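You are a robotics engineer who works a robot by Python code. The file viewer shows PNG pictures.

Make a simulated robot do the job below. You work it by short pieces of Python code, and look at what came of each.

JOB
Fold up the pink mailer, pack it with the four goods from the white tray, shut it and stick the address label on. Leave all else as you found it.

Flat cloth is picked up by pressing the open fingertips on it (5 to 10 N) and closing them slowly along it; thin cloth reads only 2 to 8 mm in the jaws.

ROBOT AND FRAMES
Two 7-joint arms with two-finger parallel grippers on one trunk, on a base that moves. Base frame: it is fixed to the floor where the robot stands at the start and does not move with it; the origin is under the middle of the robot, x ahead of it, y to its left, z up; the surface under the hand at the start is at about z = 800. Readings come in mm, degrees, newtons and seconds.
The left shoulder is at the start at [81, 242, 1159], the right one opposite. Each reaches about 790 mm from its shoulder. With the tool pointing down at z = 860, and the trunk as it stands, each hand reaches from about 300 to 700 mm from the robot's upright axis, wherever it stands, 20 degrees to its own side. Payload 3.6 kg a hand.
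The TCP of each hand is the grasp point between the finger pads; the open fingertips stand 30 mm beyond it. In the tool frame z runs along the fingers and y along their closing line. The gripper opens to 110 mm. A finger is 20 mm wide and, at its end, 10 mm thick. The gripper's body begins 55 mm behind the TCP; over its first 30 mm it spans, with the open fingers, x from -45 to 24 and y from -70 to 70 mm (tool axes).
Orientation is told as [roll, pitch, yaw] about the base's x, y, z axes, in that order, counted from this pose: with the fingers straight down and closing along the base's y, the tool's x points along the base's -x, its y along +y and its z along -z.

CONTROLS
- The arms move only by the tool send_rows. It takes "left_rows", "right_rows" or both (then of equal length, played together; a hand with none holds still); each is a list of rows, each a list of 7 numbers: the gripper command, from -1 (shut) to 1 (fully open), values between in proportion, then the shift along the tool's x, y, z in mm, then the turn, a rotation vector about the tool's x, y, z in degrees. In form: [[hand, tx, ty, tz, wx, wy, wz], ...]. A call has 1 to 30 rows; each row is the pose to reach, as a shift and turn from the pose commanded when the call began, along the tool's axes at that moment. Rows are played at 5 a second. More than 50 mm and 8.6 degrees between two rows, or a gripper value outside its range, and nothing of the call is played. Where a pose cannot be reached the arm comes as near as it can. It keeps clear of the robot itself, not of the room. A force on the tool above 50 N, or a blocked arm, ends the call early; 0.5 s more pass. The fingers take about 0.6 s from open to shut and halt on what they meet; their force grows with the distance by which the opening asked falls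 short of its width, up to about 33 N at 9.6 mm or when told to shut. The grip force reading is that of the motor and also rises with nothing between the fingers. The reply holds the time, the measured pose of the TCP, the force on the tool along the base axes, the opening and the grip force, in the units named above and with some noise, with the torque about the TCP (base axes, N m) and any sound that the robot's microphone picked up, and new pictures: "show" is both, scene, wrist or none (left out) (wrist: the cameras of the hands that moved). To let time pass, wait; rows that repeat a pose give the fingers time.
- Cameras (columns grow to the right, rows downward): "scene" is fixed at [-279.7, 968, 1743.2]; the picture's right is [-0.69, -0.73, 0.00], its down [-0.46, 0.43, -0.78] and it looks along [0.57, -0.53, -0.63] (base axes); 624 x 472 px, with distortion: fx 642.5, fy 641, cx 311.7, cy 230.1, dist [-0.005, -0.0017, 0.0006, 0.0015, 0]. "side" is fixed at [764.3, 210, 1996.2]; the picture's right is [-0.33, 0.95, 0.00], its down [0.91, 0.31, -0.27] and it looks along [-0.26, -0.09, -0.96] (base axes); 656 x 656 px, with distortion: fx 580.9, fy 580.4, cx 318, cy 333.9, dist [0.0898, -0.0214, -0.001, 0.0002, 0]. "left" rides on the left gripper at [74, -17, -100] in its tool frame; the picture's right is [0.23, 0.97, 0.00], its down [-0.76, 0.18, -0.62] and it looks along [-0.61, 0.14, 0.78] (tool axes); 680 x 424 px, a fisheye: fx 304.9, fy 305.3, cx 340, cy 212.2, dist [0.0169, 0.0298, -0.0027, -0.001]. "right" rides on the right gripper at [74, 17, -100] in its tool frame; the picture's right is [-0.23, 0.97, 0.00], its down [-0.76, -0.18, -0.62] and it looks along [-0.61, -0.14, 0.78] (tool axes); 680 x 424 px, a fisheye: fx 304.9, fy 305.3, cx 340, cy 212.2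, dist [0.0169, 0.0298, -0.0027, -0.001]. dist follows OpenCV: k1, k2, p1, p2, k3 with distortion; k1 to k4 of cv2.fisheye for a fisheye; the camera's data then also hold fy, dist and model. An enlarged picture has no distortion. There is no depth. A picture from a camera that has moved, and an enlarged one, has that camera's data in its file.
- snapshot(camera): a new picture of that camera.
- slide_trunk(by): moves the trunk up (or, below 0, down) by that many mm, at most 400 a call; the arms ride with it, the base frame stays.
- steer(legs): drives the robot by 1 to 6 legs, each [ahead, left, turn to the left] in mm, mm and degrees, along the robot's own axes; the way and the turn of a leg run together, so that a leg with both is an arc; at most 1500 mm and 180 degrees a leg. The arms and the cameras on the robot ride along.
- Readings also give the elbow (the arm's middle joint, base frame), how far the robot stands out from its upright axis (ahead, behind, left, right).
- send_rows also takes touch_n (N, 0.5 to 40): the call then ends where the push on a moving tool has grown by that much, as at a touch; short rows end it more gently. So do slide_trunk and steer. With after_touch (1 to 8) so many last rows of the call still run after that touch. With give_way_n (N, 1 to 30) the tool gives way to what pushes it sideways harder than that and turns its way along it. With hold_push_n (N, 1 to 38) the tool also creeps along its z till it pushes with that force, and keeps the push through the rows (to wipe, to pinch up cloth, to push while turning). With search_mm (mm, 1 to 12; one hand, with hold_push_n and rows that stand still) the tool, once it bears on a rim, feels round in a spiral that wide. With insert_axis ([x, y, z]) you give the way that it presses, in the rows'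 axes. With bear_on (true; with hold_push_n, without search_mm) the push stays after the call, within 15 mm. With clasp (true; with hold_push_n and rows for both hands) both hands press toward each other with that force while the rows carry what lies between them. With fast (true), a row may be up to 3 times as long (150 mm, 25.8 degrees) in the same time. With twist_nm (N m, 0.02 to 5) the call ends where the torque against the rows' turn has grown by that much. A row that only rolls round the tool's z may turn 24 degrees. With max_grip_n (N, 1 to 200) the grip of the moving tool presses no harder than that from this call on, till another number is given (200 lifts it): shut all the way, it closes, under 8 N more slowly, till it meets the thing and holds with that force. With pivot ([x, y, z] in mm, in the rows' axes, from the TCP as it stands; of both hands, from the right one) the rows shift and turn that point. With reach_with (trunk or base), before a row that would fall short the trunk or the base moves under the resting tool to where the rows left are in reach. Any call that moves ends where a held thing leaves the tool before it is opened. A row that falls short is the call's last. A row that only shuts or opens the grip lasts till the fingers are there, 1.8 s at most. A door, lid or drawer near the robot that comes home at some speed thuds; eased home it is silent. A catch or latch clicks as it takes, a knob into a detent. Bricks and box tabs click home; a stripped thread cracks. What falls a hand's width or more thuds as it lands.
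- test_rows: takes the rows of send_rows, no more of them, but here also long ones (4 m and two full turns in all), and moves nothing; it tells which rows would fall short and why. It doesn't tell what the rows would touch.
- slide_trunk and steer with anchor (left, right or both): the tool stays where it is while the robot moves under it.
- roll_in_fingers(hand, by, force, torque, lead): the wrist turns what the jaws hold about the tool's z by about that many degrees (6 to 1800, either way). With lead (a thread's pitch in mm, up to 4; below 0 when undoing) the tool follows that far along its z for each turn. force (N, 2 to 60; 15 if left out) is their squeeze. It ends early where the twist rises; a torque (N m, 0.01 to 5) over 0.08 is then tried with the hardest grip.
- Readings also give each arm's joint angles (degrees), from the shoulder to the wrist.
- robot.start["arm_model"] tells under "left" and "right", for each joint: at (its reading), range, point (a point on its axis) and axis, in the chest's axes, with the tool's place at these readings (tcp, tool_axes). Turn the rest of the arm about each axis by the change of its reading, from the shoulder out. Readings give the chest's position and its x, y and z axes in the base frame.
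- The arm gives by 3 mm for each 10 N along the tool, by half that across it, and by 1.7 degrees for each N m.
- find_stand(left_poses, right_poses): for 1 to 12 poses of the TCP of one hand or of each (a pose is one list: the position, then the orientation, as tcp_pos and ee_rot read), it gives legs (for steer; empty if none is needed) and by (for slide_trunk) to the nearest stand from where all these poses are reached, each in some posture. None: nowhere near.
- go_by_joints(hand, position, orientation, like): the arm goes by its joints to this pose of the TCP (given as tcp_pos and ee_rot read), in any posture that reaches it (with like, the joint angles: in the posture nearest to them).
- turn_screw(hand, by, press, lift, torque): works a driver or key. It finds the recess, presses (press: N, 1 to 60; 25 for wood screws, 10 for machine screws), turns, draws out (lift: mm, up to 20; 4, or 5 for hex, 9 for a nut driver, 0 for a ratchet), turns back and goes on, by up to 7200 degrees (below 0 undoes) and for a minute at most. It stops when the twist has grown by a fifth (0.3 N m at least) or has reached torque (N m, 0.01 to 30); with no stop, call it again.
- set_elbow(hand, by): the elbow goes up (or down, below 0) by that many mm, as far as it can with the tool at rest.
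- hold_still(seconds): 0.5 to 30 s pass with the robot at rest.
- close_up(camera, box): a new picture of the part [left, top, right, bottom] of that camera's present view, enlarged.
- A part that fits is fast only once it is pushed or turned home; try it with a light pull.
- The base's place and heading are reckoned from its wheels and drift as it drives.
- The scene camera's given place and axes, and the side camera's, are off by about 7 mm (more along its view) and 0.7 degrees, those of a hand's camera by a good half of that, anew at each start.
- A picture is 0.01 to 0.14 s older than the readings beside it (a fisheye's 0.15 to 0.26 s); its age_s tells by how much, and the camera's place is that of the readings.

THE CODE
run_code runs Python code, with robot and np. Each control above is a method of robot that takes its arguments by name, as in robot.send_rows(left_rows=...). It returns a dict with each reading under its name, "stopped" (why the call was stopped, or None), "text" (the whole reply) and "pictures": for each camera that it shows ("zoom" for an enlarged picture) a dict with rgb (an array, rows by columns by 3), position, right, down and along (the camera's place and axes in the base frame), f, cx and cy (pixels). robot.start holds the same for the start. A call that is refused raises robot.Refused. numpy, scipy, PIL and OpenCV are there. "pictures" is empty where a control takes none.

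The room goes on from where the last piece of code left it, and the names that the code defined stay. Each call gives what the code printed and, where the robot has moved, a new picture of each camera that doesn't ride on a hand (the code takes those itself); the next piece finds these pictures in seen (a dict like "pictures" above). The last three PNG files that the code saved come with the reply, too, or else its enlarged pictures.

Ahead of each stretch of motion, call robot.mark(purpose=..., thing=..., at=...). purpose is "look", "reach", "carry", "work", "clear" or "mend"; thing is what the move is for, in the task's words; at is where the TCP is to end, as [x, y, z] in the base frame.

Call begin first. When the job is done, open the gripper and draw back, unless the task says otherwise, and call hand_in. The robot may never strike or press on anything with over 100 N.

Request:
begin()

```text
The code runs in /workdir/runs/start0.
clock: 0.0
left_tcp_pos: [405.3, 564.1, 1081.9]
left_ee_rot: [-0.4, 0.3, 0.0]
left_ft_force: [0.5, 0.4, -0.4]
left_ft_torque: [-0.01, 0.01, 0.02]
left_opening: 109.9
left_grasp_force: 0.1
left_joint angles: [102.9, 4.3, 71.1, 92.9, 32.9, 140.0, 28.0]
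left_elbow: [388.1, 292.7, 1184.2]
right_tcp_pos: [381.6, -166.1, 1065.4]
right_ee_rot: [-0.3, -0.2, -0.1]
right_ft_force: [0.8, -0.1, 0.2]
right_ft_torque: [0.03, 0.01, 0.03]
right_opening: 110.0
right_grasp_force: 0.1
right_joint angles: [118.5, 46.6, -87.7, 131.5, -109.1, 114.5, -132.2]
right_elbow: [302.9, -447.7, 1235.4]
trunk travel left (down, up): [-275.0, 488.0]
robot x, y, heading: [-2.4, -1.5, 0.0]
stands out: [484.0, 270.0, 636.0, 511.0]
chest position: [87.1, -0.8, 1161.8]
chest axes: [[0.9814, 0.0, -0.1921], [0.0, 1.0, -0.0001], [0.1921, 0.0001, 0.9814]]
at 0 s; pictures: scene, side
```

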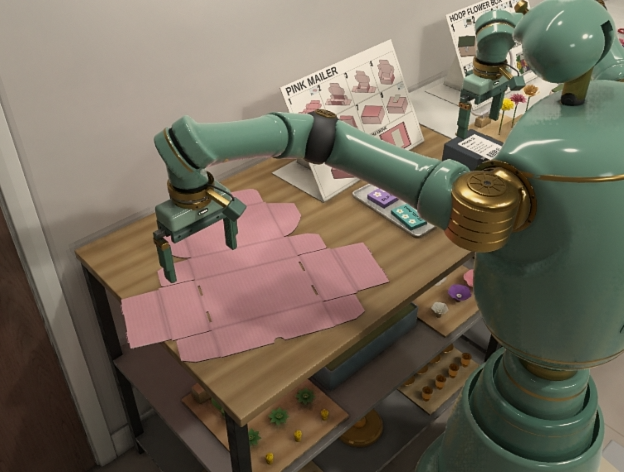

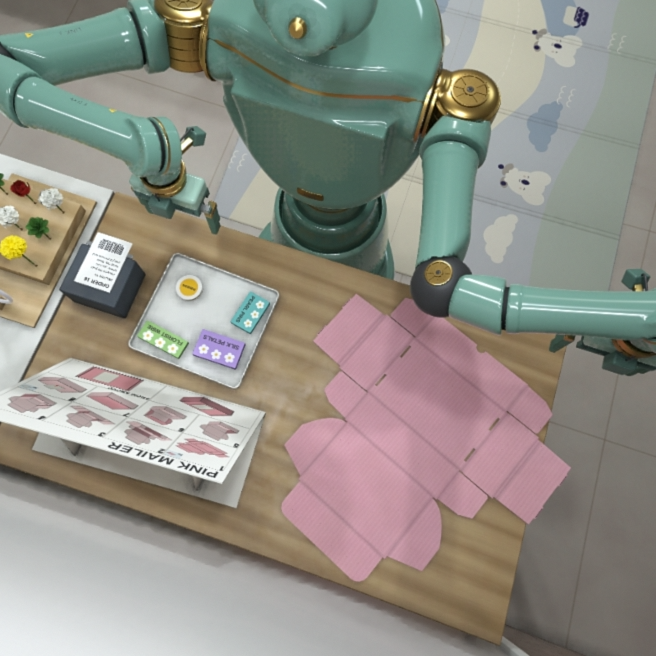

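```python
from PIL import Image
import cv2
def sv(p,name):
    Image.fromarray(p['rgb']).save(name)
print(robot.start.keys())
for k,v in robot.start['pictures'].items():
    print(k,{a:(b if a!='rgb' else b.shape) for a,b in v.items()})
r=robot.close_up(camera='scene',box=[270,30,430,200]); sv(r['pictures']['zoom'],'a.png')
print({a:(b if a!='rgb' else b.shape) for a,b in r['pictures']['zoom'].items()})
r=robot.close_up(camera='side',box=[0,330,280,520]); sv(r['pictures']['zoom'],'b.png')
r=robot.close_up(camera='side',box=[270,280,590,600]); sv(r['pictures']['zoom'],'c.png')
```

```text
dict_keys(['stopped', 'text', 'clock', 'left_tcp_pos', 'left_ee_rot', 'left_ft_force', 'left_ft_torque', 'left_opening', 'left_grasp_force', 'left_joint angles', 'left_elbow', 'right_tcp_pos', 'right_ee_rot', 'right_ft_force', 'right_ft_torque', 'right_opening', 'right_grasp_force', 'right_joint angles', 'right_elbow', 'trunk travel left (down, up)', 'robot x, y, heading', 'stands out', 'chest position', 'chest axes', 'pictures', 'arm_model'])
scene {'position': array([-279.7,  968. , 1743.2]), 'right': array([-0.6853, -0.7283,  0.    ]), 'down': array([-0.4559,  0.429 , -0.7798]), 'along': array([ 0.5679, -0.5344, -0.626 ]), 'f': 642.5, 'cx': 311.7, 'cy': 230.1, 'fy': 641.0, 'dist': array([-0.005 , -0.0017,  0.0006,  0.0015,  0.    ]), 'model': 'radial', 'age_s': 0.014, 'rgb': (472, 624, 3)}
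right {'position': array([ 305.8, -147.9, 1166. ]), 'right': array([ 0.2283,  0.9735, -0.0055]), 'down': array([ 0.76  , -0.1748,  0.6261]), 'along': array([ 0.6086, -0.1471, -0.7797]), 'f': 304.9, 'cx': 340.0, 'cy': 212.2, 'fy': 305.3, 'dist': array([ 0.0169,  0.0298, -0.0027, -0.001 ]), 'model': 'fisheye', 'age_s': 0.208, 'rgb': (424, 680, 3)}
left {'position': array([ 332.3,  549.7, 1181.8]), 'right': array([-0.2261,  0.9741, -0.003 ]), 'down': array([0.7643, 0.1794, 0.6193]), 'along': array([ 0.6038,  0.1377, -0.7851]), 'f': 304.9, 'cx': 340.0, 'cy': 212.2, 'fy': 305.3, 'dist': array([ 0.0169,  0.0298, -0.0027, -0.001 ]), 'model': 'fisheye', 'age_s': 0.211, 'rgb': (424, 680, 3)}
side {'position': array([ 764.3,  210. , 1996.2]), 'right': array([-0.3253,  0.9456,  0.    ]), 'down': array([ 0.9101,  0.3131, -0.2715]), 'along': array([-0.2567, -0.0883, -0.9624]), 'f': 580.9, 'cx': 318.0, 'cy': 333.9, 'fy': 580.4, 'dist': array([ 0.0898, -0.0214, -0.001 ,  0.0002,  0.    ]), 'model': 'radial', 'age_s': 0.034, 'rgb': (656, 656, 3)}
{'position': array([-279.7,  968. , 1743.2]), 'right': array([-0.6853, -0.7283,  0.    ]), 'down': array([-0.4559,  0.429 , -0.7798]), 'along': array([ 0.5679, -0.5344, -0.626 ]), 'f': 1774.2, 'cx': 206.4, 'cy': 554.5, 'age_s': 0.014, 'rgb': (471, 624, 3)}
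at 0 s; pictures: a.png, b.png, c.png
```

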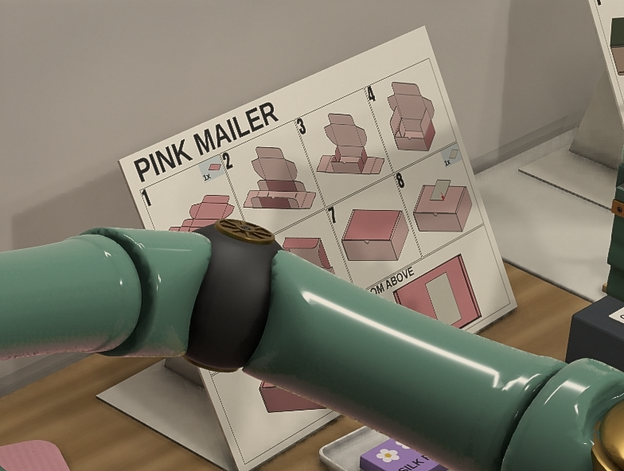

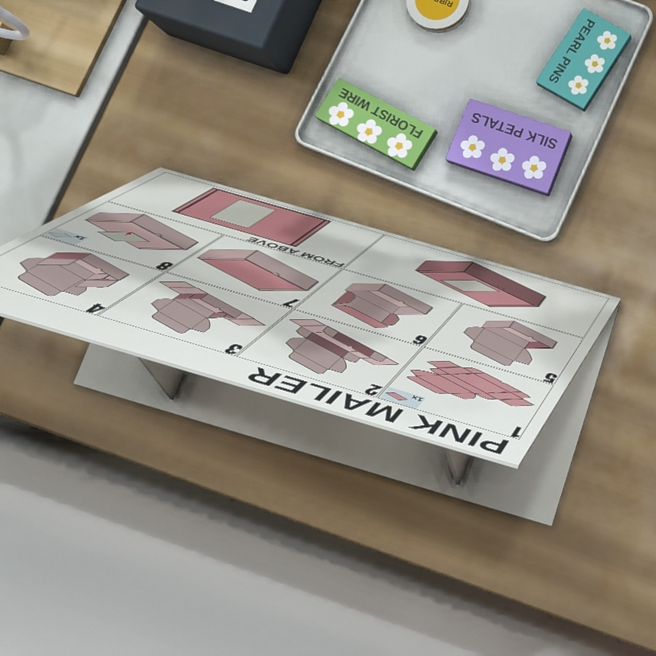

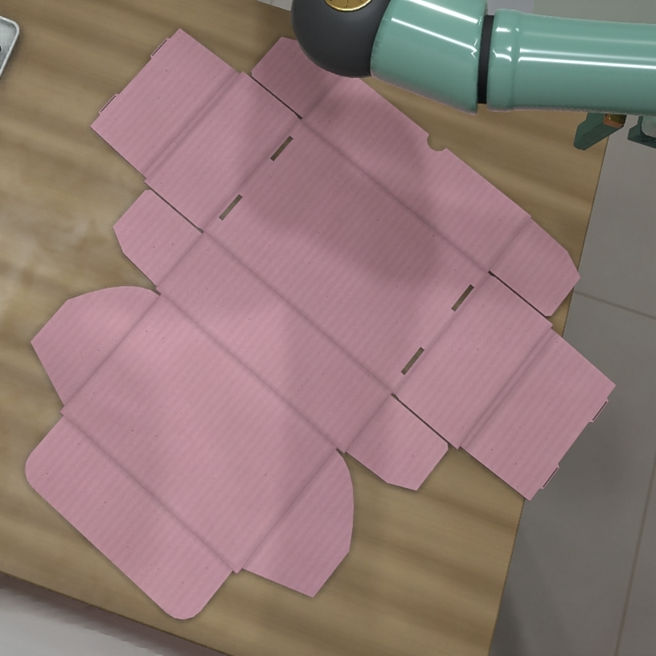

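```python
r=robot.snapshot(camera='right'); sv(r['pictures']['right'],'a.png')
r=robot.snapshot(camera='left'); sv(r['pictures']['left'],'b.png')
print(robot.start['arm_model'])
```

```text
{'left': {'at': [102.87, 4.29, 71.08, 92.93, 32.94, 139.96, 28.01], 'range': [[-66.0, 170.0], [-23.0, 147.0], [-147.0, 147.0], [2.0, 144.0], [-164.0, 164.0], [-164.0, 164.0], [-172.0, 172.0]], 'point': [[-4.7, 173.6, -4.6], [-4.7, 241.6, -4.5], [85.8, 248.6, 18.2], [292.7, 292.4, 80.0], [302.5, 382.5, 113.7], [263.9, 566.2, 169.5], [275.5, 566.0, 115.7]], 'axis': [[0.0, -1.0, -0.0001], [-0.2439, -0.0001, 0.9698], [-0.9671, -0.0748, -0.2432], [-0.2072, -0.3234, 0.9233], [0.1969, -0.9382, -0.2845], [-0.5033, -0.7622, 0.4071], [-0.21, 0.0047, 0.9777]], 'slides': [False, False, False, False, False, False, False], 'tcp': [303.8, 565.3, -16.3], 'tool_axes': [[-0.9777, -0.0001, -0.21], [0.0009, 1.0, -0.0046], [0.21, -0.0047, -0.9777]]}, 'right': {'at': [118.53, 46.61, -87.71, 131.5, -109.1, 114.49, -132.17], 'range': [[-66.0, 170.0], [-23.0, 147.0], [-147.0, 147.0], [2.0, 144.0], [-164.0, 164.0], [-164.0, 164.0], [-172.0, 172.0]], 'point': [[-4.7, -173.8, -4.6], [-4.7, -241.8, -4.6], [51.1, -309.8, 27.3], [199.1, -448.5, 113.3], [229.7, -359.4, 134.9], [241.8, -164.4, 148.6], [253.7, -164.7, 94.9]], 'axis': [[0.0, -1.0, -0.0001], [0.4965, 0.0001, -0.868], [0.5963, -0.7267, 0.341], [-0.5214, -0.0275, 0.8529], [0.0621, 0.9956, 0.0701], [-0.5176, 0.579, -0.63], [0.2157, -0.0057, -0.9764]], 'slides': [False, False, False, False, False, False, False], 'tcp': [282.8, -165.5, -36.9], 'tool_axes': [[-0.9765, 0.0009, -0.2157], [0.0021, 1.0, -0.0054], [0.2157, -0.0057, -0.9764]]}}
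at 0 s; pictures: a.png, b.png
```

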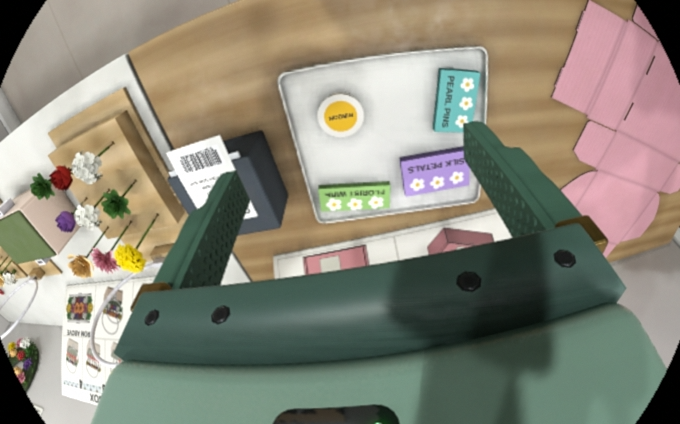

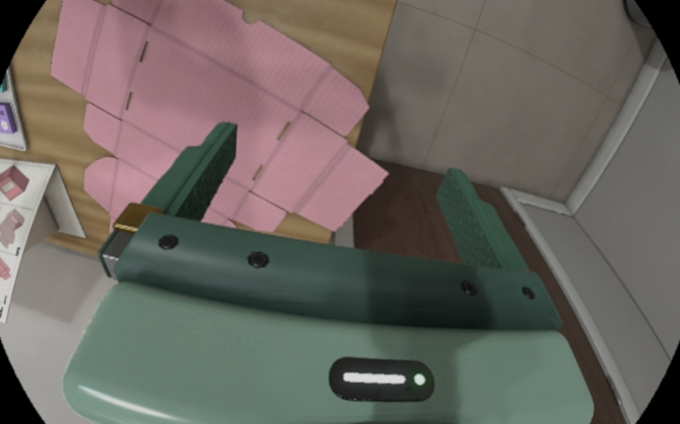

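```python
def unproj(p,u,v):
    u=np.atleast_1d(np.array(u,float));v=np.atleast_1d(np.array(v,float))
    fy=p.get('fy',p['f'])
    K=np.array([[p['f'],0,p['cx']],[0,fy,p['cy']],[0,0,1]])
    pts=np.stack([u,v],-1).reshape(-1,1,2)
    m=p.get('model',None)
    if m=='fisheye':
        n=cv2.fisheye.undistortPoints(pts,K,np.array(p['dist'],float)).reshape(-1,2)
    elif m=='radial':
        n=cv2.undistortPoints(pts,K,np.array(p['dist'],float)).reshape(-1,2)
    else:
        n=np.stack([(u-p['cx'])/p['f'],(v-p['cy'])/fy],-1)
    d=n[:,:1]*np.array(p['right'])+n[:,1:]*np.array(p['down'])+np.array(p['along'])
    return d/np.linalg.norm(d,axis=1,keepdims=True)
def onz(p,u,v,z):
    d=unproj(p,u,v); o=np.array(p['position'])
    t=(z-o[2])/d[:,2]
    r=o+d*t[:,None]
    return r[0] if len(r)==1 else r
def proj(p,X):
    X=np.atleast_2d(np.array(X,float))-np.array(p['position'])
    c=np.stack([X@np.array(p['right']),X@np.array(p['down']),X@np.array(p['along'])],-1)
    fy=p.get('fy',p['f'])
    K=np.array([[p['f'],0,p['cx']],[0,fy,p['cy']],[0,0,1]])
    m=p.get('model',None)
    if m=='fisheye':
        r=np.linalg.norm(c[:,:2],axis=1); th=np.arctan2(r,c[:,2]); k=p['dist']
        thd=th*(1+k[0]*th**2+k[1]*th**4+k[2]*th**6+k[3]*th**8)
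        s=thd/np.maximum(r,1e-9)
        return np.stack([c[:,0]*s*p['f']+p['cx'],c[:,1]*s*fy+p['cy']],-1)
    elif m=='radial':
        return cv2.projectPoints(c,np.zeros(3),np.zeros(3),K,np.array(p['dist'],float))[0].reshape(-1,2)
    return np.stack([c[:,0]/c[:,2]*p['f']+p['cx'],c[:,1]/c[:,2]*fy+p['cy']],-1)
def tri(obs):
    A=np.zeros((3,3));b=np.zeros(3);L=[]
    for p,u,v in obs:
        d=unproj(p,u,v)[0];o=np.array(p['position']);M=np.eye(3)-np.outer(d,d);A+=M;b+=M@o;L.append((M,o))
    X=np.linalg.solve(A,b)
    return X,[float(np.linalg.norm(M@(X-o))) for M,o in L]
def zoom(cam,box,name=None):
    p=robot.close_up(camera=cam,box=[int(b) for b in box])['pictures']['zoom']
    if name: sv(p,name)
    return p
S0=robot.start['pictures']
# card corners in the side image
zs=[zoom('side',b) for b in ([0,350,110,460],[80,360,190,470],[160,385,270,495])]
zc=zoom('side',[0,330,280,520])
src=np.array([[520,466],[-50,300],[162,168],[620,298]],float)
# rectify using tiles
H=cv2.getPerspectiveTransform(np.float32([[0,0],[1500,0],[1500,1100],[0,1100]]),np.float32(src))
uu,vv=np.meshgrid(np.arange(1500),np.arange(1100))
q=cv2.perspectiveTransform(np.stack([uu,vv],-1).reshape(-1,1,2).astype(np.float32),H).reshape(-1,2)
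d=unproj(zc,q[:,0],q[:,1]); X=zc['position']+d*1000
out=np.zeros((1100,1500,3),np.uint8)
for p in [zc]+zs:
    m=proj(p,X).reshape(1100,1500,2).astype(np.float32)
    im=cv2.remap(p['rgb'],m[...,0],m[...,1],cv2.INTER_CUBIC)
    ok=(m[...,0]>1)&(m[...,0]<654)&(m[...,1]>1)&(m[...,1]<654)
    out[ok]=im[ok]
Image.fromarray(out).save('a.png')
zoom('scene',[335,45,425,125],'b.png')
zoom('scene',[275,60,365,140],'c.png')
```

```text
at 0 s; pictures: a.png, b.png, c.png
```

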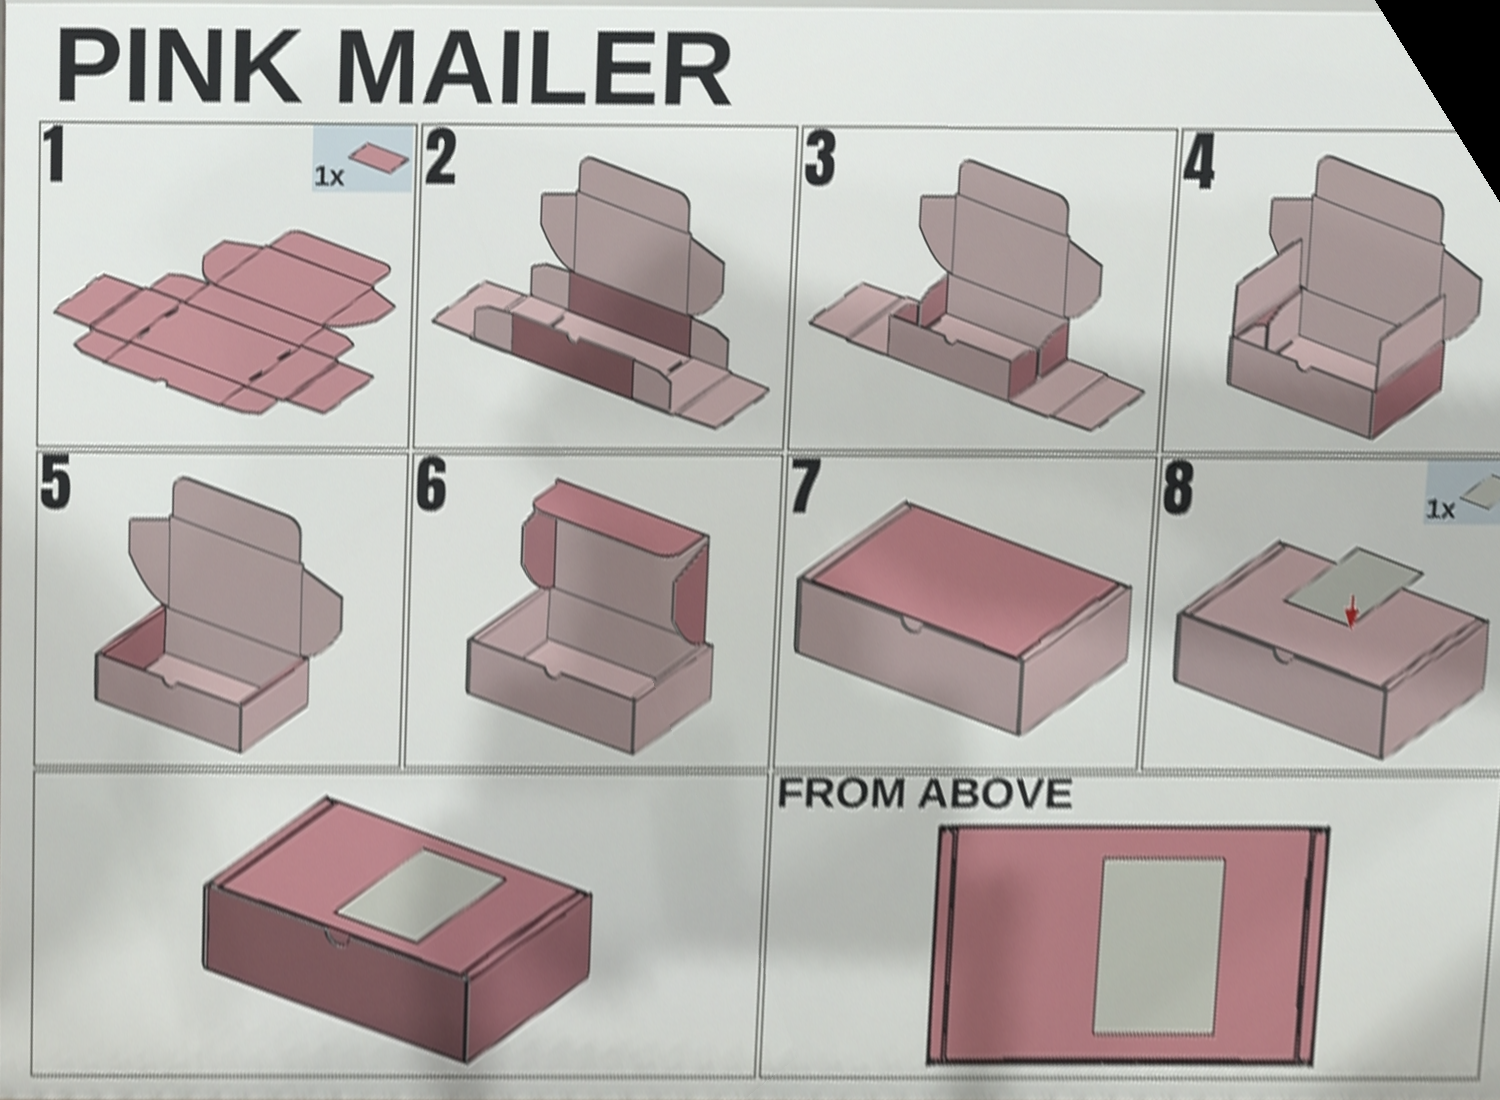

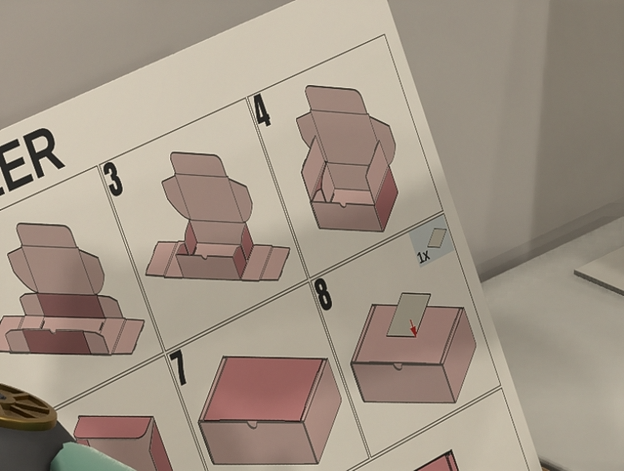

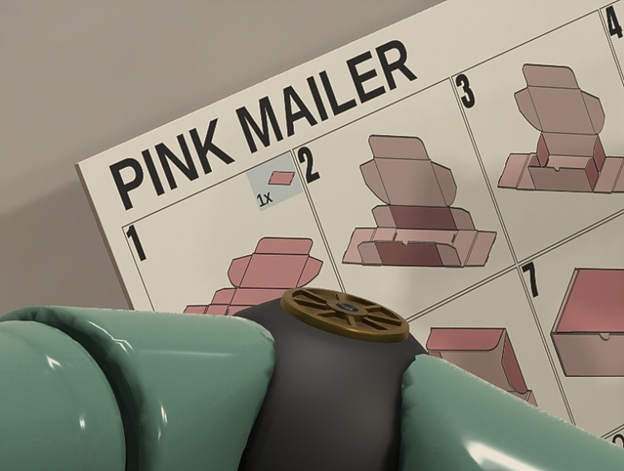

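```python
def ortho(ps,x0,x1,y0,y1,z,s=2.0):
    # picture: up = +x, left = +y
    xs=np.arange(x1,x0,-1/s); ys=np.arange(y1,y0,-1/s)
    Y,X=np.meshgrid(ys,xs)
    P=np.stack([X.ravel(),Y.ravel(),np.full(X.size,z)],-1)
    out=np.zeros(X.shape+(3,),np.uint8)
    for p in ps:
        m=proj(p,P).reshape(X.shape+(2,)).astype(np.float32)
        h,w=p['rgb'].shape[:2]
        im=cv2.remap(p['rgb'],m[...,0],m[...,1],cv2.INTER_CUBIC)
        ok=(m[...,0]>1)&(m[...,0]<w-2)&(m[...,1]>1)&(m[...,1]<h-2)
        out[ok]=im[ok]
    return out
def grid(out,x0,x1,y0,y1,s,step=50):
    out=out.copy()
    for x in range(int(np.ceil(x0/step))*step,int(x1)+1,step):
        r=int(round((x1-x)*s)); cv2.line(out,(0,r),(14,r),(255,255,0),1); cv2.putText(out,str(x),(16,r+4),0,0.45,(255,255,0),1)
        for y in range(int(np.ceil(y0/step))*step,int(y1)+1,step):
            c=int(round((y1-y)*s)); cv2.drawMarker(out,(c,r),(0,0,255),0,7,1)
    for y in range(int(np.ceil(y0/step))*step,int(y1)+1,step):
        c=int(round((y1-y)*s)); cv2.putText(out,str(y),(c-14,14),0,0.45,(255,255,0),1)
    return out
tiles=[zoom('side',[x,y,x+130,y+130]) for x in (260,370,470) for y in (270,375,480)]
Lp=robot.snapshot(camera='left')['pictures']['left']; Rp=robot.snapshot(camera='right')['pictures']['right']
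sct=[zoom('scene',[x,y,x+160,y+120]) for x in (110,245) for y in (170,260)]
B=(200,800,0,640)
Image.fromarray(grid(ortho([S0['side']]+tiles,*B,802),*B,2)).save('a.png')
Image.fromarray(grid(ortho([S0['scene']]+sct,*B,802),*B,2)).save('b.png')
Image.fromarray(grid(ortho([Lp],*B,802),*B,2)).save('c.png')
```

```text
at 0 s; pictures: a.png, b.png, c.png
```

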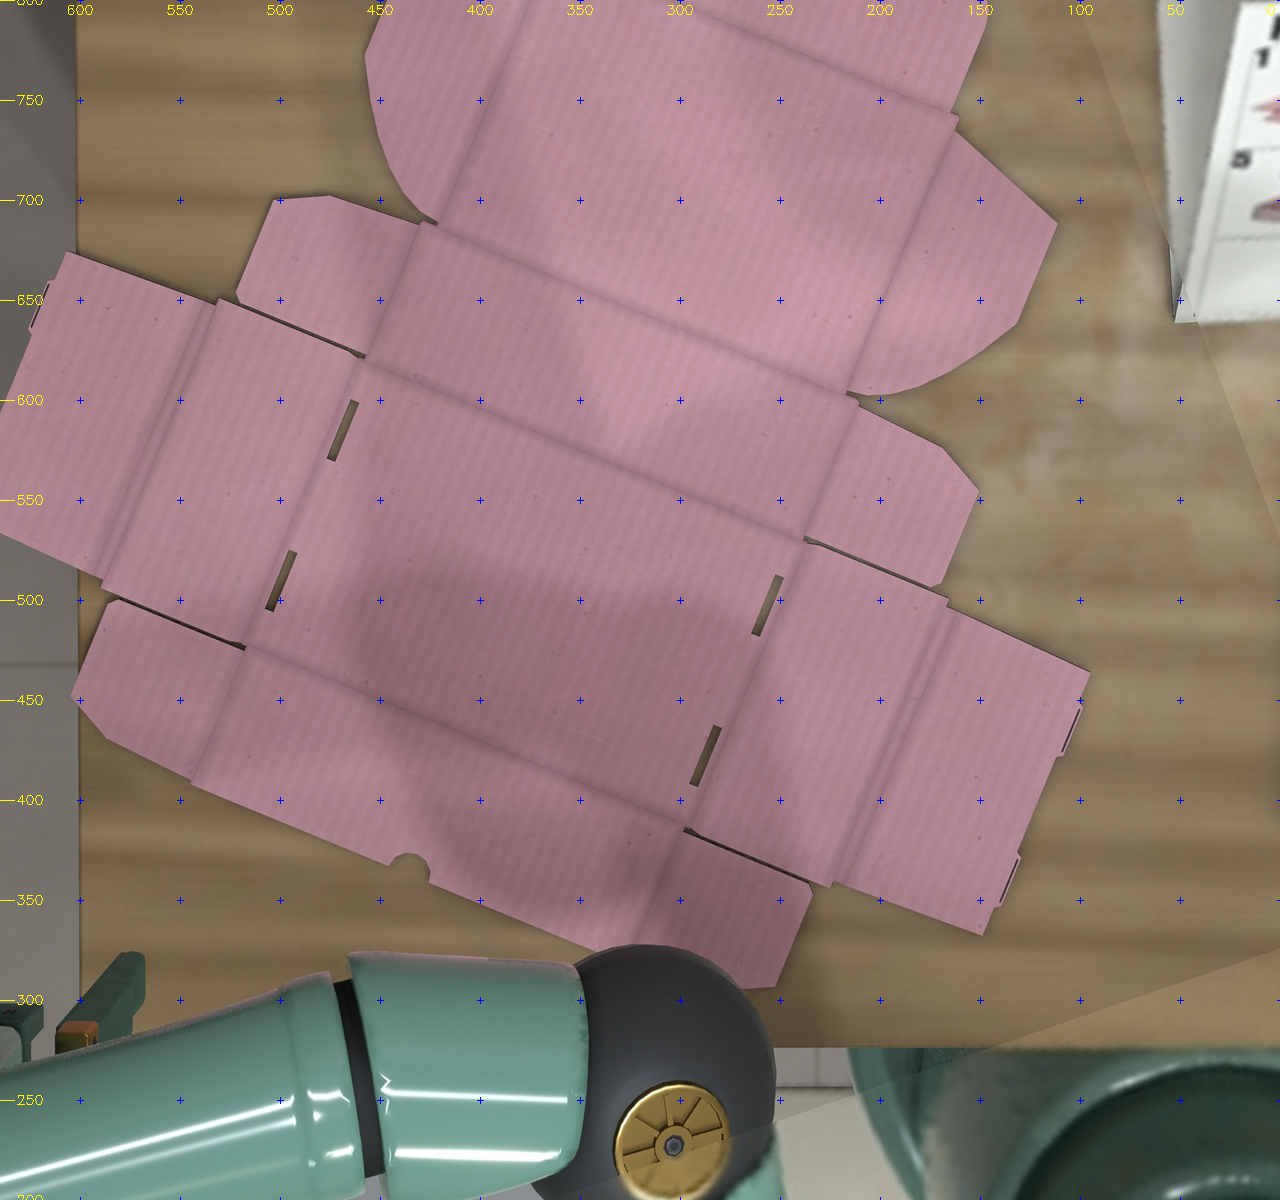

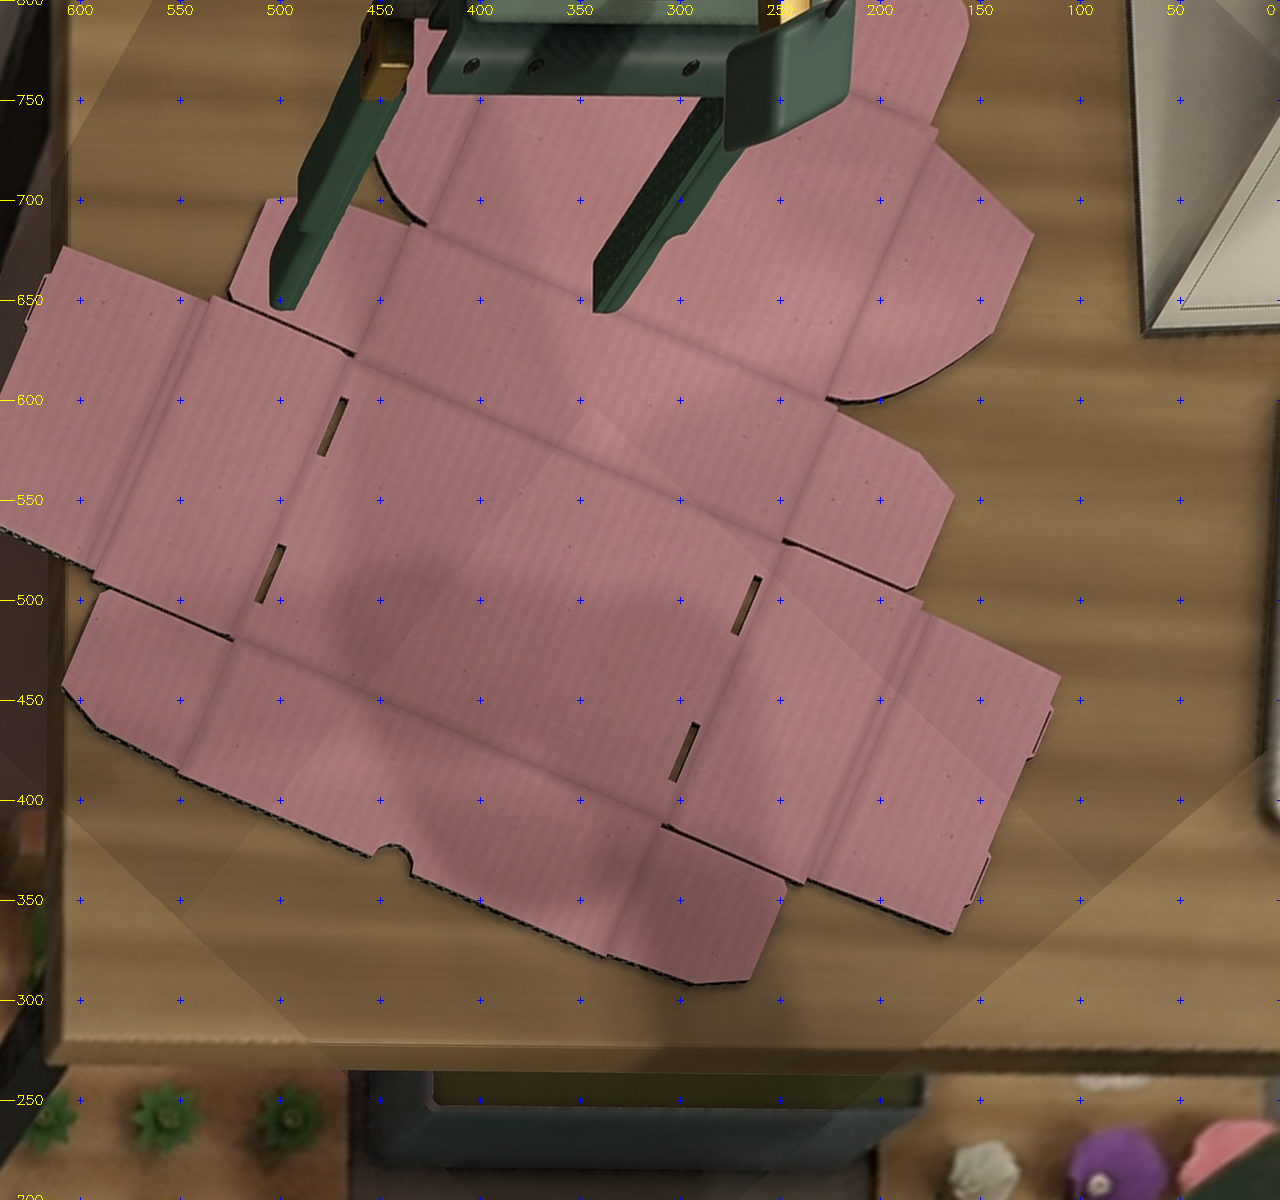

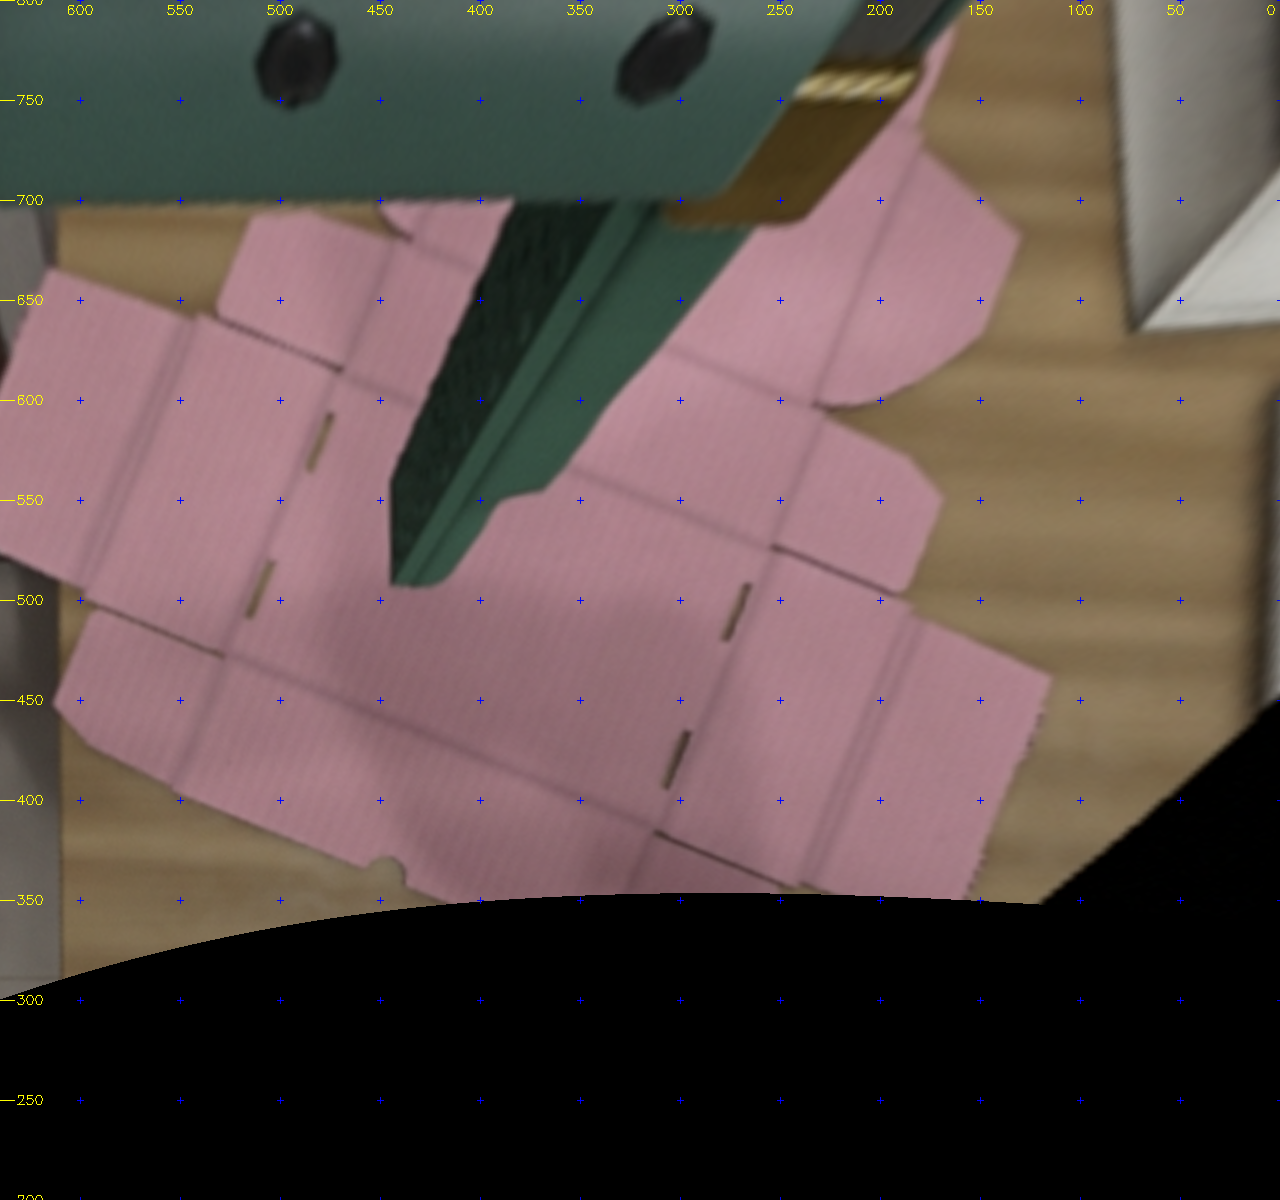

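```python
zoom('scene',[110,270,230,370],'a.png')
zoom('scene',[290,230,400,330],'b.png')
zoom('scene',[430,110,530,190],'c.png')
```

```text
at 0 s; pictures: a.png, b.png, c.png
```

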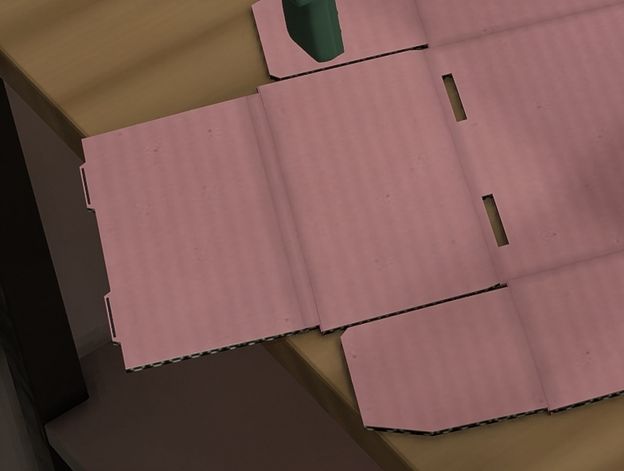

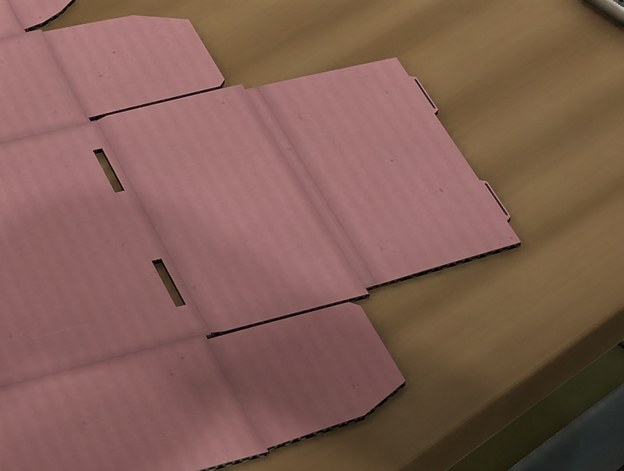

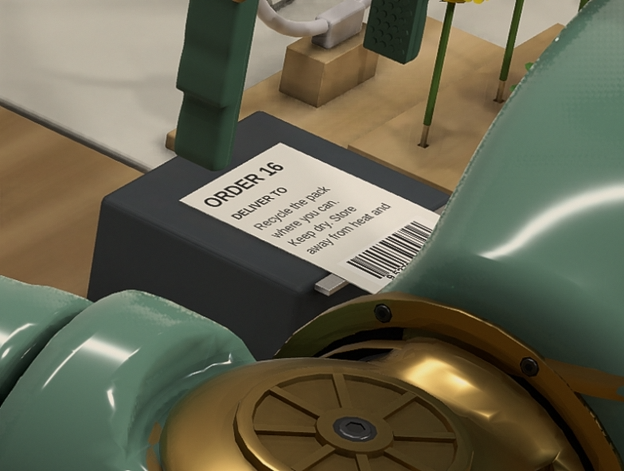

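```python
zoom('side',[45,215,165,335],'a.png')
zoom('side',[120,240,290,400],'b.png')
zoom('scene',[140,160,260,290],'c.png')
```

```text
at 0 s; pictures: a.png, b.png, c.png
```

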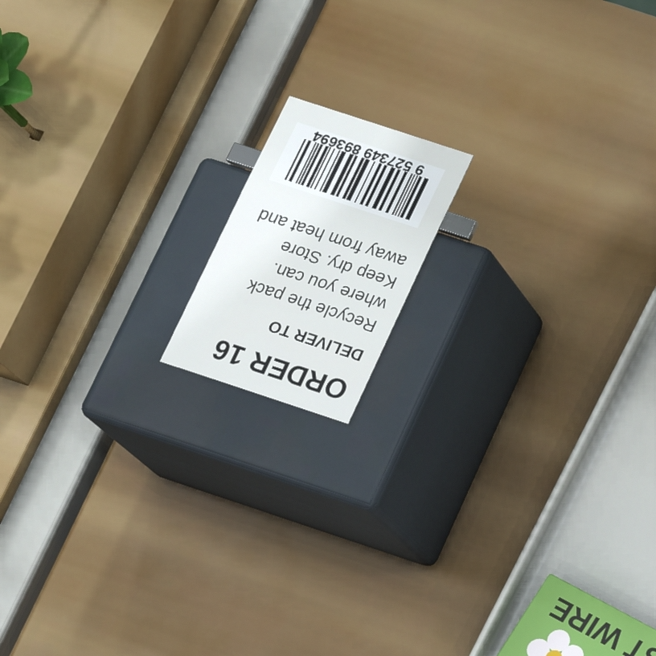

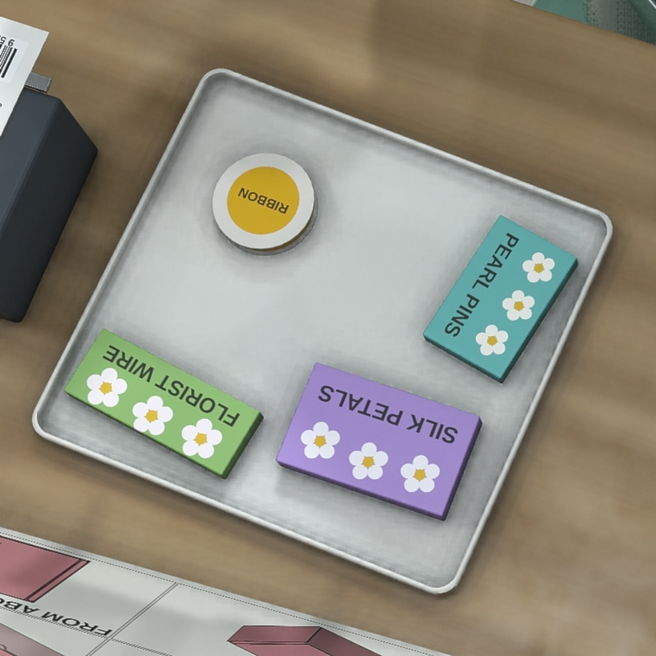

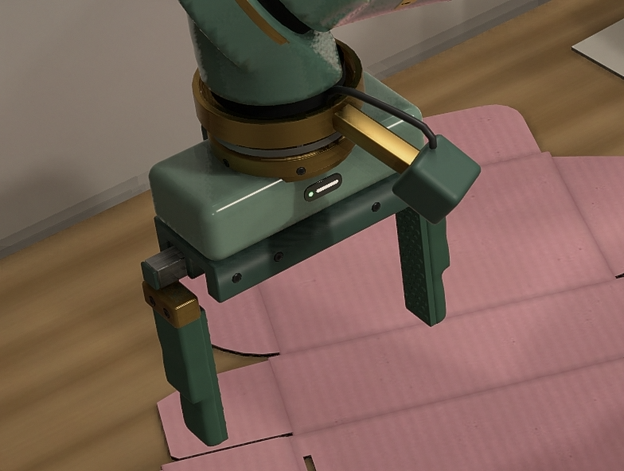

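```python
from scipy.optimize import least_squares
from scipy.spatial.transform import Rotation as Rot
def o2w(c,r,B=B,s=2,z=802): return np.array([B[1]-r/s,B[3]-c/s,z])
F={'side':dict(s1=(343,431),s2=(281,581),s3=(767,605),s4=(706,756),lib=(67,252),rib=(1091,673),rif=(983,935),nl=(389,865),nr=(430,883),fl1=(71,697),fl2=(107,739),fwl=(191,783),bl1=(273,200),bl2=(236,294),br1=(942,447),br2=(979,490),br3=(941,583),lr1=(1057,223),lr2=(1017,323),lrf=(959,115),fr1=(775,986),fr2=(812,893),rob=(948,598),rof=(830,887),lob=(219,299),lof=(102,587)),
'scene':dict(s1=(333,427),s2=(270,574),s3=(746,605),s4=(684,752),lib=(64,246),rib=(1061,676),rif=(952,931),nl=(371,855),nr=(411,874),fl1=(62,684),fl2=(96,726),fwl=(178,772),bl1=(267,199),bl2=(229,288),br1=(920,452),br2=(954,495),br3=(916,586),lr1=(1034,234),lr2=(993,333),lrf=(938,128),fr1=(750,979),fr2=(787,889),rob=(923,601),rof=(805,882),lob=(212,296),lof=(93,579)),
'left':dict(s1=(320,442),s2=(260,589),s3=(737,612),s4=(677,760),lib=(48,267),rib=(1051,677),nl=(365,868),nr=(406,886),fl1=(54,706),fl2=(87,744),br1=(908,456),br2=(943,498),br3=(904,591),lr1=(1022,235),lr2=(982,334))}
ks=list(F['side'])
a=np.array([F['side'][k] for k in ks],np.float32); b=np.array([F['scene'][k] for k in ks],np.float32)
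H,_=cv2.findHomography(a,b,0)
res=(b-cv2.perspectiveTransform(a[None],H)[0])/2
for k,r_ in zip(ks,res): print(k,r_.round(1))
Image.fromarray(grid(ortho([S0['side']]+tiles,250,950,-350,700,802,1.3),250,950,-350,700,1.3)).save('a.png')
Image.fromarray(grid(ortho([Rp],250,950,-350,700,802,1.3),250,950,-350,700,1.3)).save('b.png')
zoom('scene',[380,270,624,472],'c.png')
```

```text
s1 [ 0.2 -0. ]
s2 [0.2 0.1]
s3 [0.  0.2]
s4 [-0.2 -0.1]
lib [ 0.3 -0.1]
rib [-0.1 -0.1]
rif [-0.5 -0.4]
nl [-0.5 -0.1]
nr [-0.6  0.3]
fl1 [ 0.5 -0.5]
fl2 [ 0.  -0.5]
fwl [-0.1  0.2]
bl1 [0.  0.2]
bl2 [-0.1 -1.2]
br1 [ 0.6 -0.2]
br2 [-0.1 -0. ]
br3 [-0.1  0.2]
lr1 [ 0.3 -0.5]
lr2 [-0.1  0.4]
lrf [-0.6  0.2]
fr1 [ 0.4 -0.1]
fr2 [0.3 0.4]
rob [0.1 0.3]
rof [ 0.4 -0.3]
lob [-0.3  0.5]
lof [-0.1  1.1]
at 0 s; pictures: a.png, b.png, c.png
```

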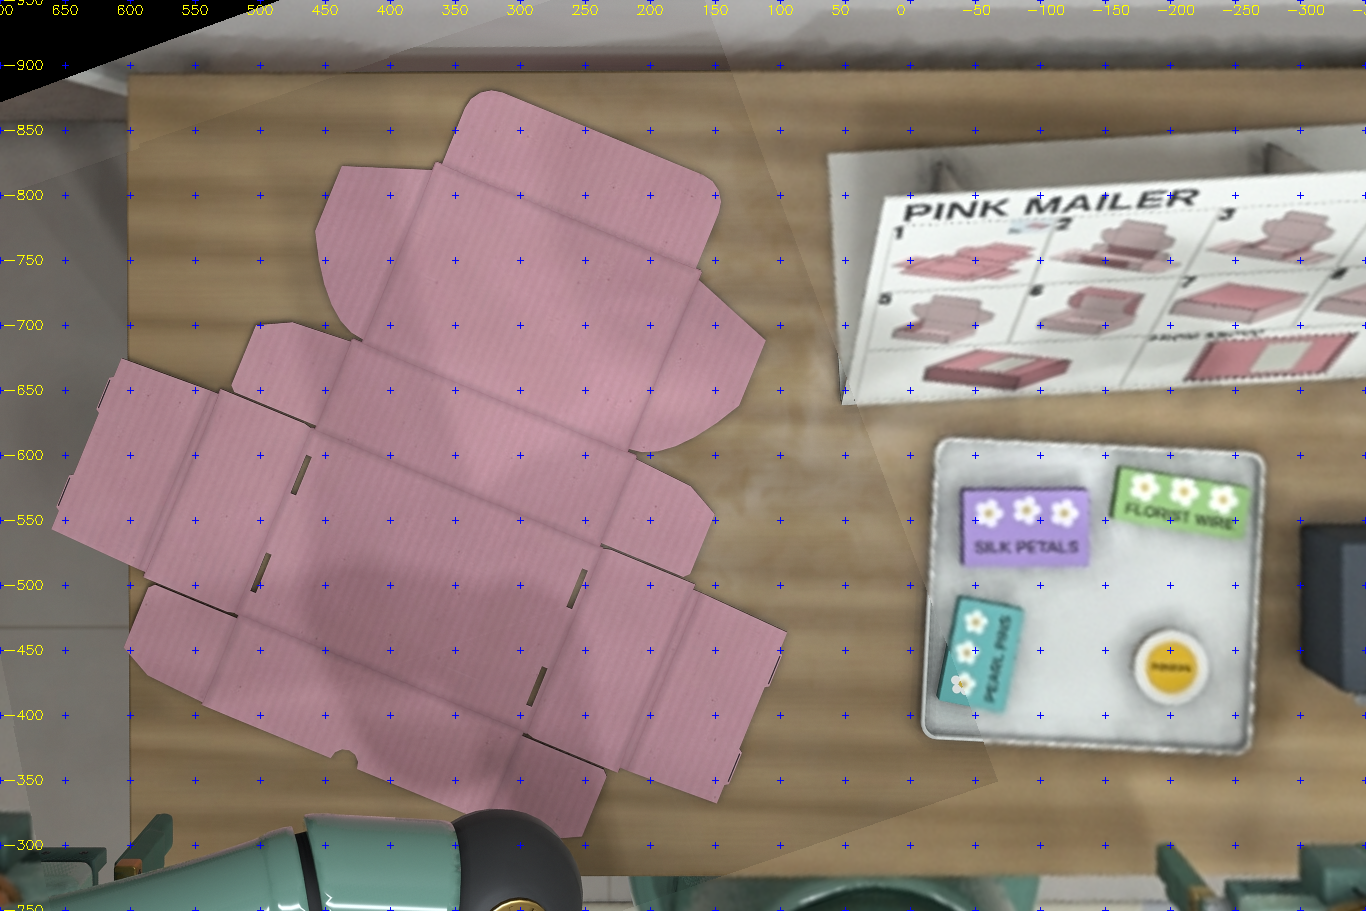

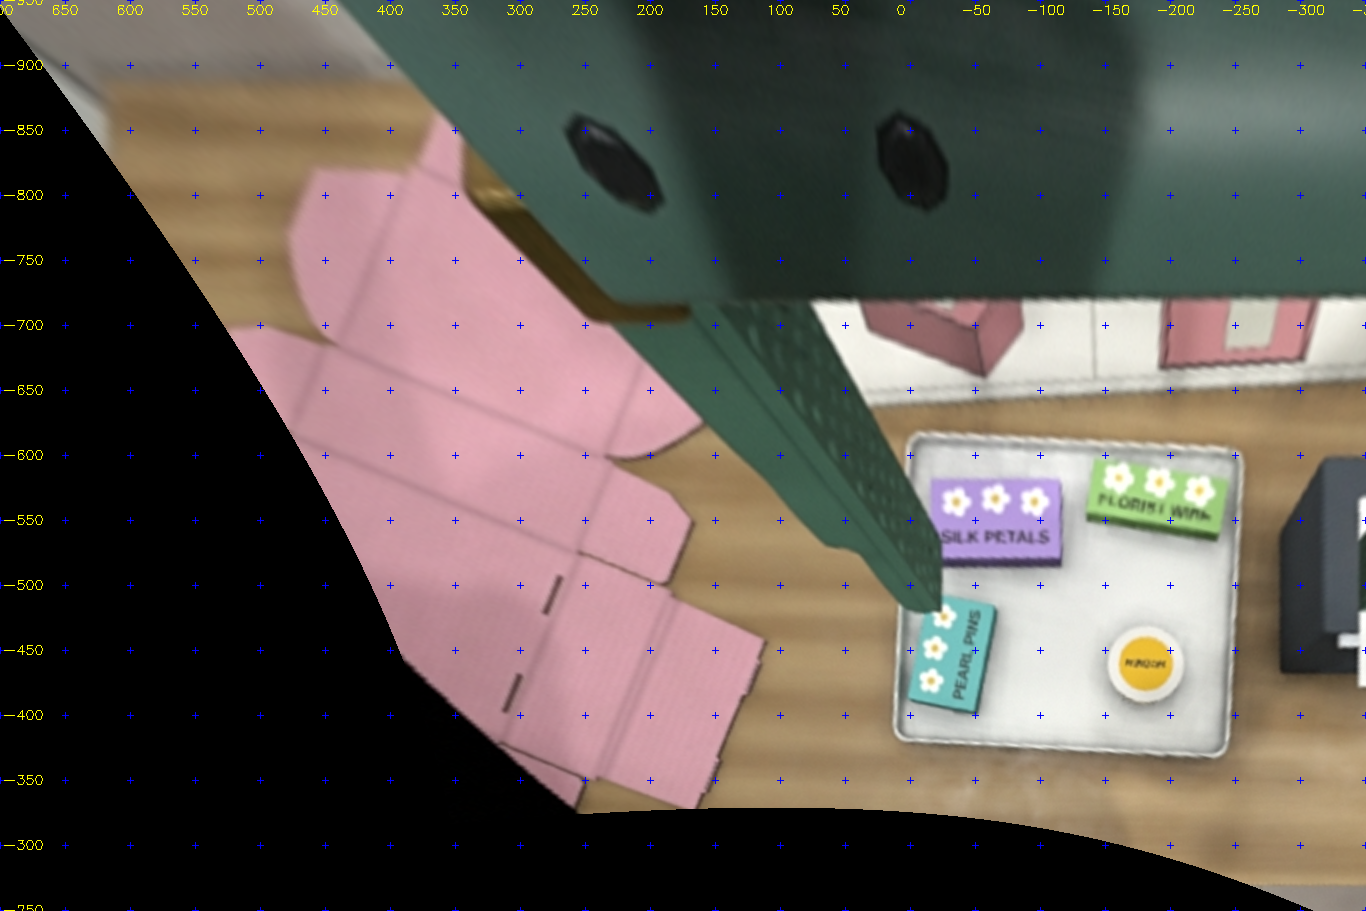

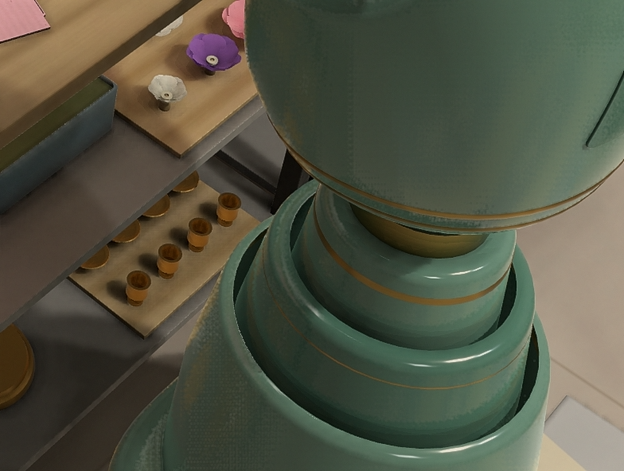

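```python
R0=np.diag([-1.,1,-1])
def rpy2R(r): return Rot.from_euler('xyz',r,degrees=True).as_matrix()@R0
def R2rpy(R): return Rot.from_matrix(R@R0).as_euler('xyz',degrees=True)
last=robot.start
def pose(h,r=None):
    r=r or last
    return np.array(r[h+'_tcp_pos'],float),rpy2R(r[h+'_ee_rot'])
def up(im,k): return cv2.resize(im,None,fx=k,fy=k,interpolation=cv2.INTER_CUBIC)
zg1=zoom('scene',[140,215,250,298]); Image.fromarray(up(zg1['rgb'],2)).save('a.png')
zg2=zoom('side',[125,125,235,235]); Image.fromarray(up(zg2['rgb'],2)).save('b.png')
zg3=zoom('scene',[440,30,550,150]); Image.fromarray(up(zg3['rgb'],2)).save('c.png')
for h,zz in (('left',zg1),('right',zg2),('right',zg3)):
    p,R=pose(h)
    for c in ([10,55,30],[-10,55,30],[10,65,30],[-10,65,30],[10,-55,30],[-10,-55,30],[10,-65,30],[-10,-65,30]):
        print(h,c,(proj(zz,p+R@np.array(c))[0]*2).round())
for x in (600,650,700,750,800,850):
    r=robot.find_stand(right_poses=[[x,-130,833,0,0,0]]); print(x,r['text'])
for x in (220,250,280,310):
    r=robot.find_stand(right_poses=[[x,-80,833,0,0,0]]); print(x,r['text'])
```

```text
left [10, 55, 30] [436. 765.]
left [-10, 55, 30] [355. 694.]
left [10, 65, 30] [375. 800.]
left [-10, 65, 30] [294. 728.]
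left [10, -55, 30] [1068.  405.]
left [-10, -55, 30] [985. 342.]
left [10, -65, 30] [1122.  375.]
left [-10, -65, 30] [1038.  311.]
right [10, 55, 30] [1129. 1180.]
right [-10, 55, 30] [1080. 1295.]
right [10, 65, 30] [1191. 1200.]
right [-10, 65, 30] [1142. 1315.]
right [10, -55, 30] [455. 963.]
right [-10, -55, 30] [ 402. 1075.]
right [10, -65, 30] [394. 943.]
right [-10, -65, 30] [ 341. 1056.]
right [10, 55, 30] [418. 819.]
right [-10, 55, 30] [359. 792.]
right [10, 65, 30] [397. 832.]
right [-10, 65, 30] [338. 805.]
right [10, -55, 30] [648. 684.]
right [-10, -55, 30] [589. 659.]
right [10, -65, 30] [667. 672.]
right [-10, -65, 30] [609. 648.]
600 legs: []
by: -200.0
650 legs: [[0.0, 0.0, 15.0]]
by: -100.0
700 legs: [[0.0, 0.0, 30.0]]
by: -100.0
750 legs: [[0.0, 0.0, 30.0]]
by: -200.0
800 legs: [[0.0, 0.0, 30.0]]
by: -200.0
850 legs: [[0.0, -75.0, 0.0], [0.0, 0.0, 60.0]]
by: -200.0
220 legs: []
by: 100.0
250 legs: []
by: 100.0
280 legs: []
by: 100.0
310 legs: []
by: 0.0
at 0 s; pictures: scene, side, a.png, b.png, c.png
```

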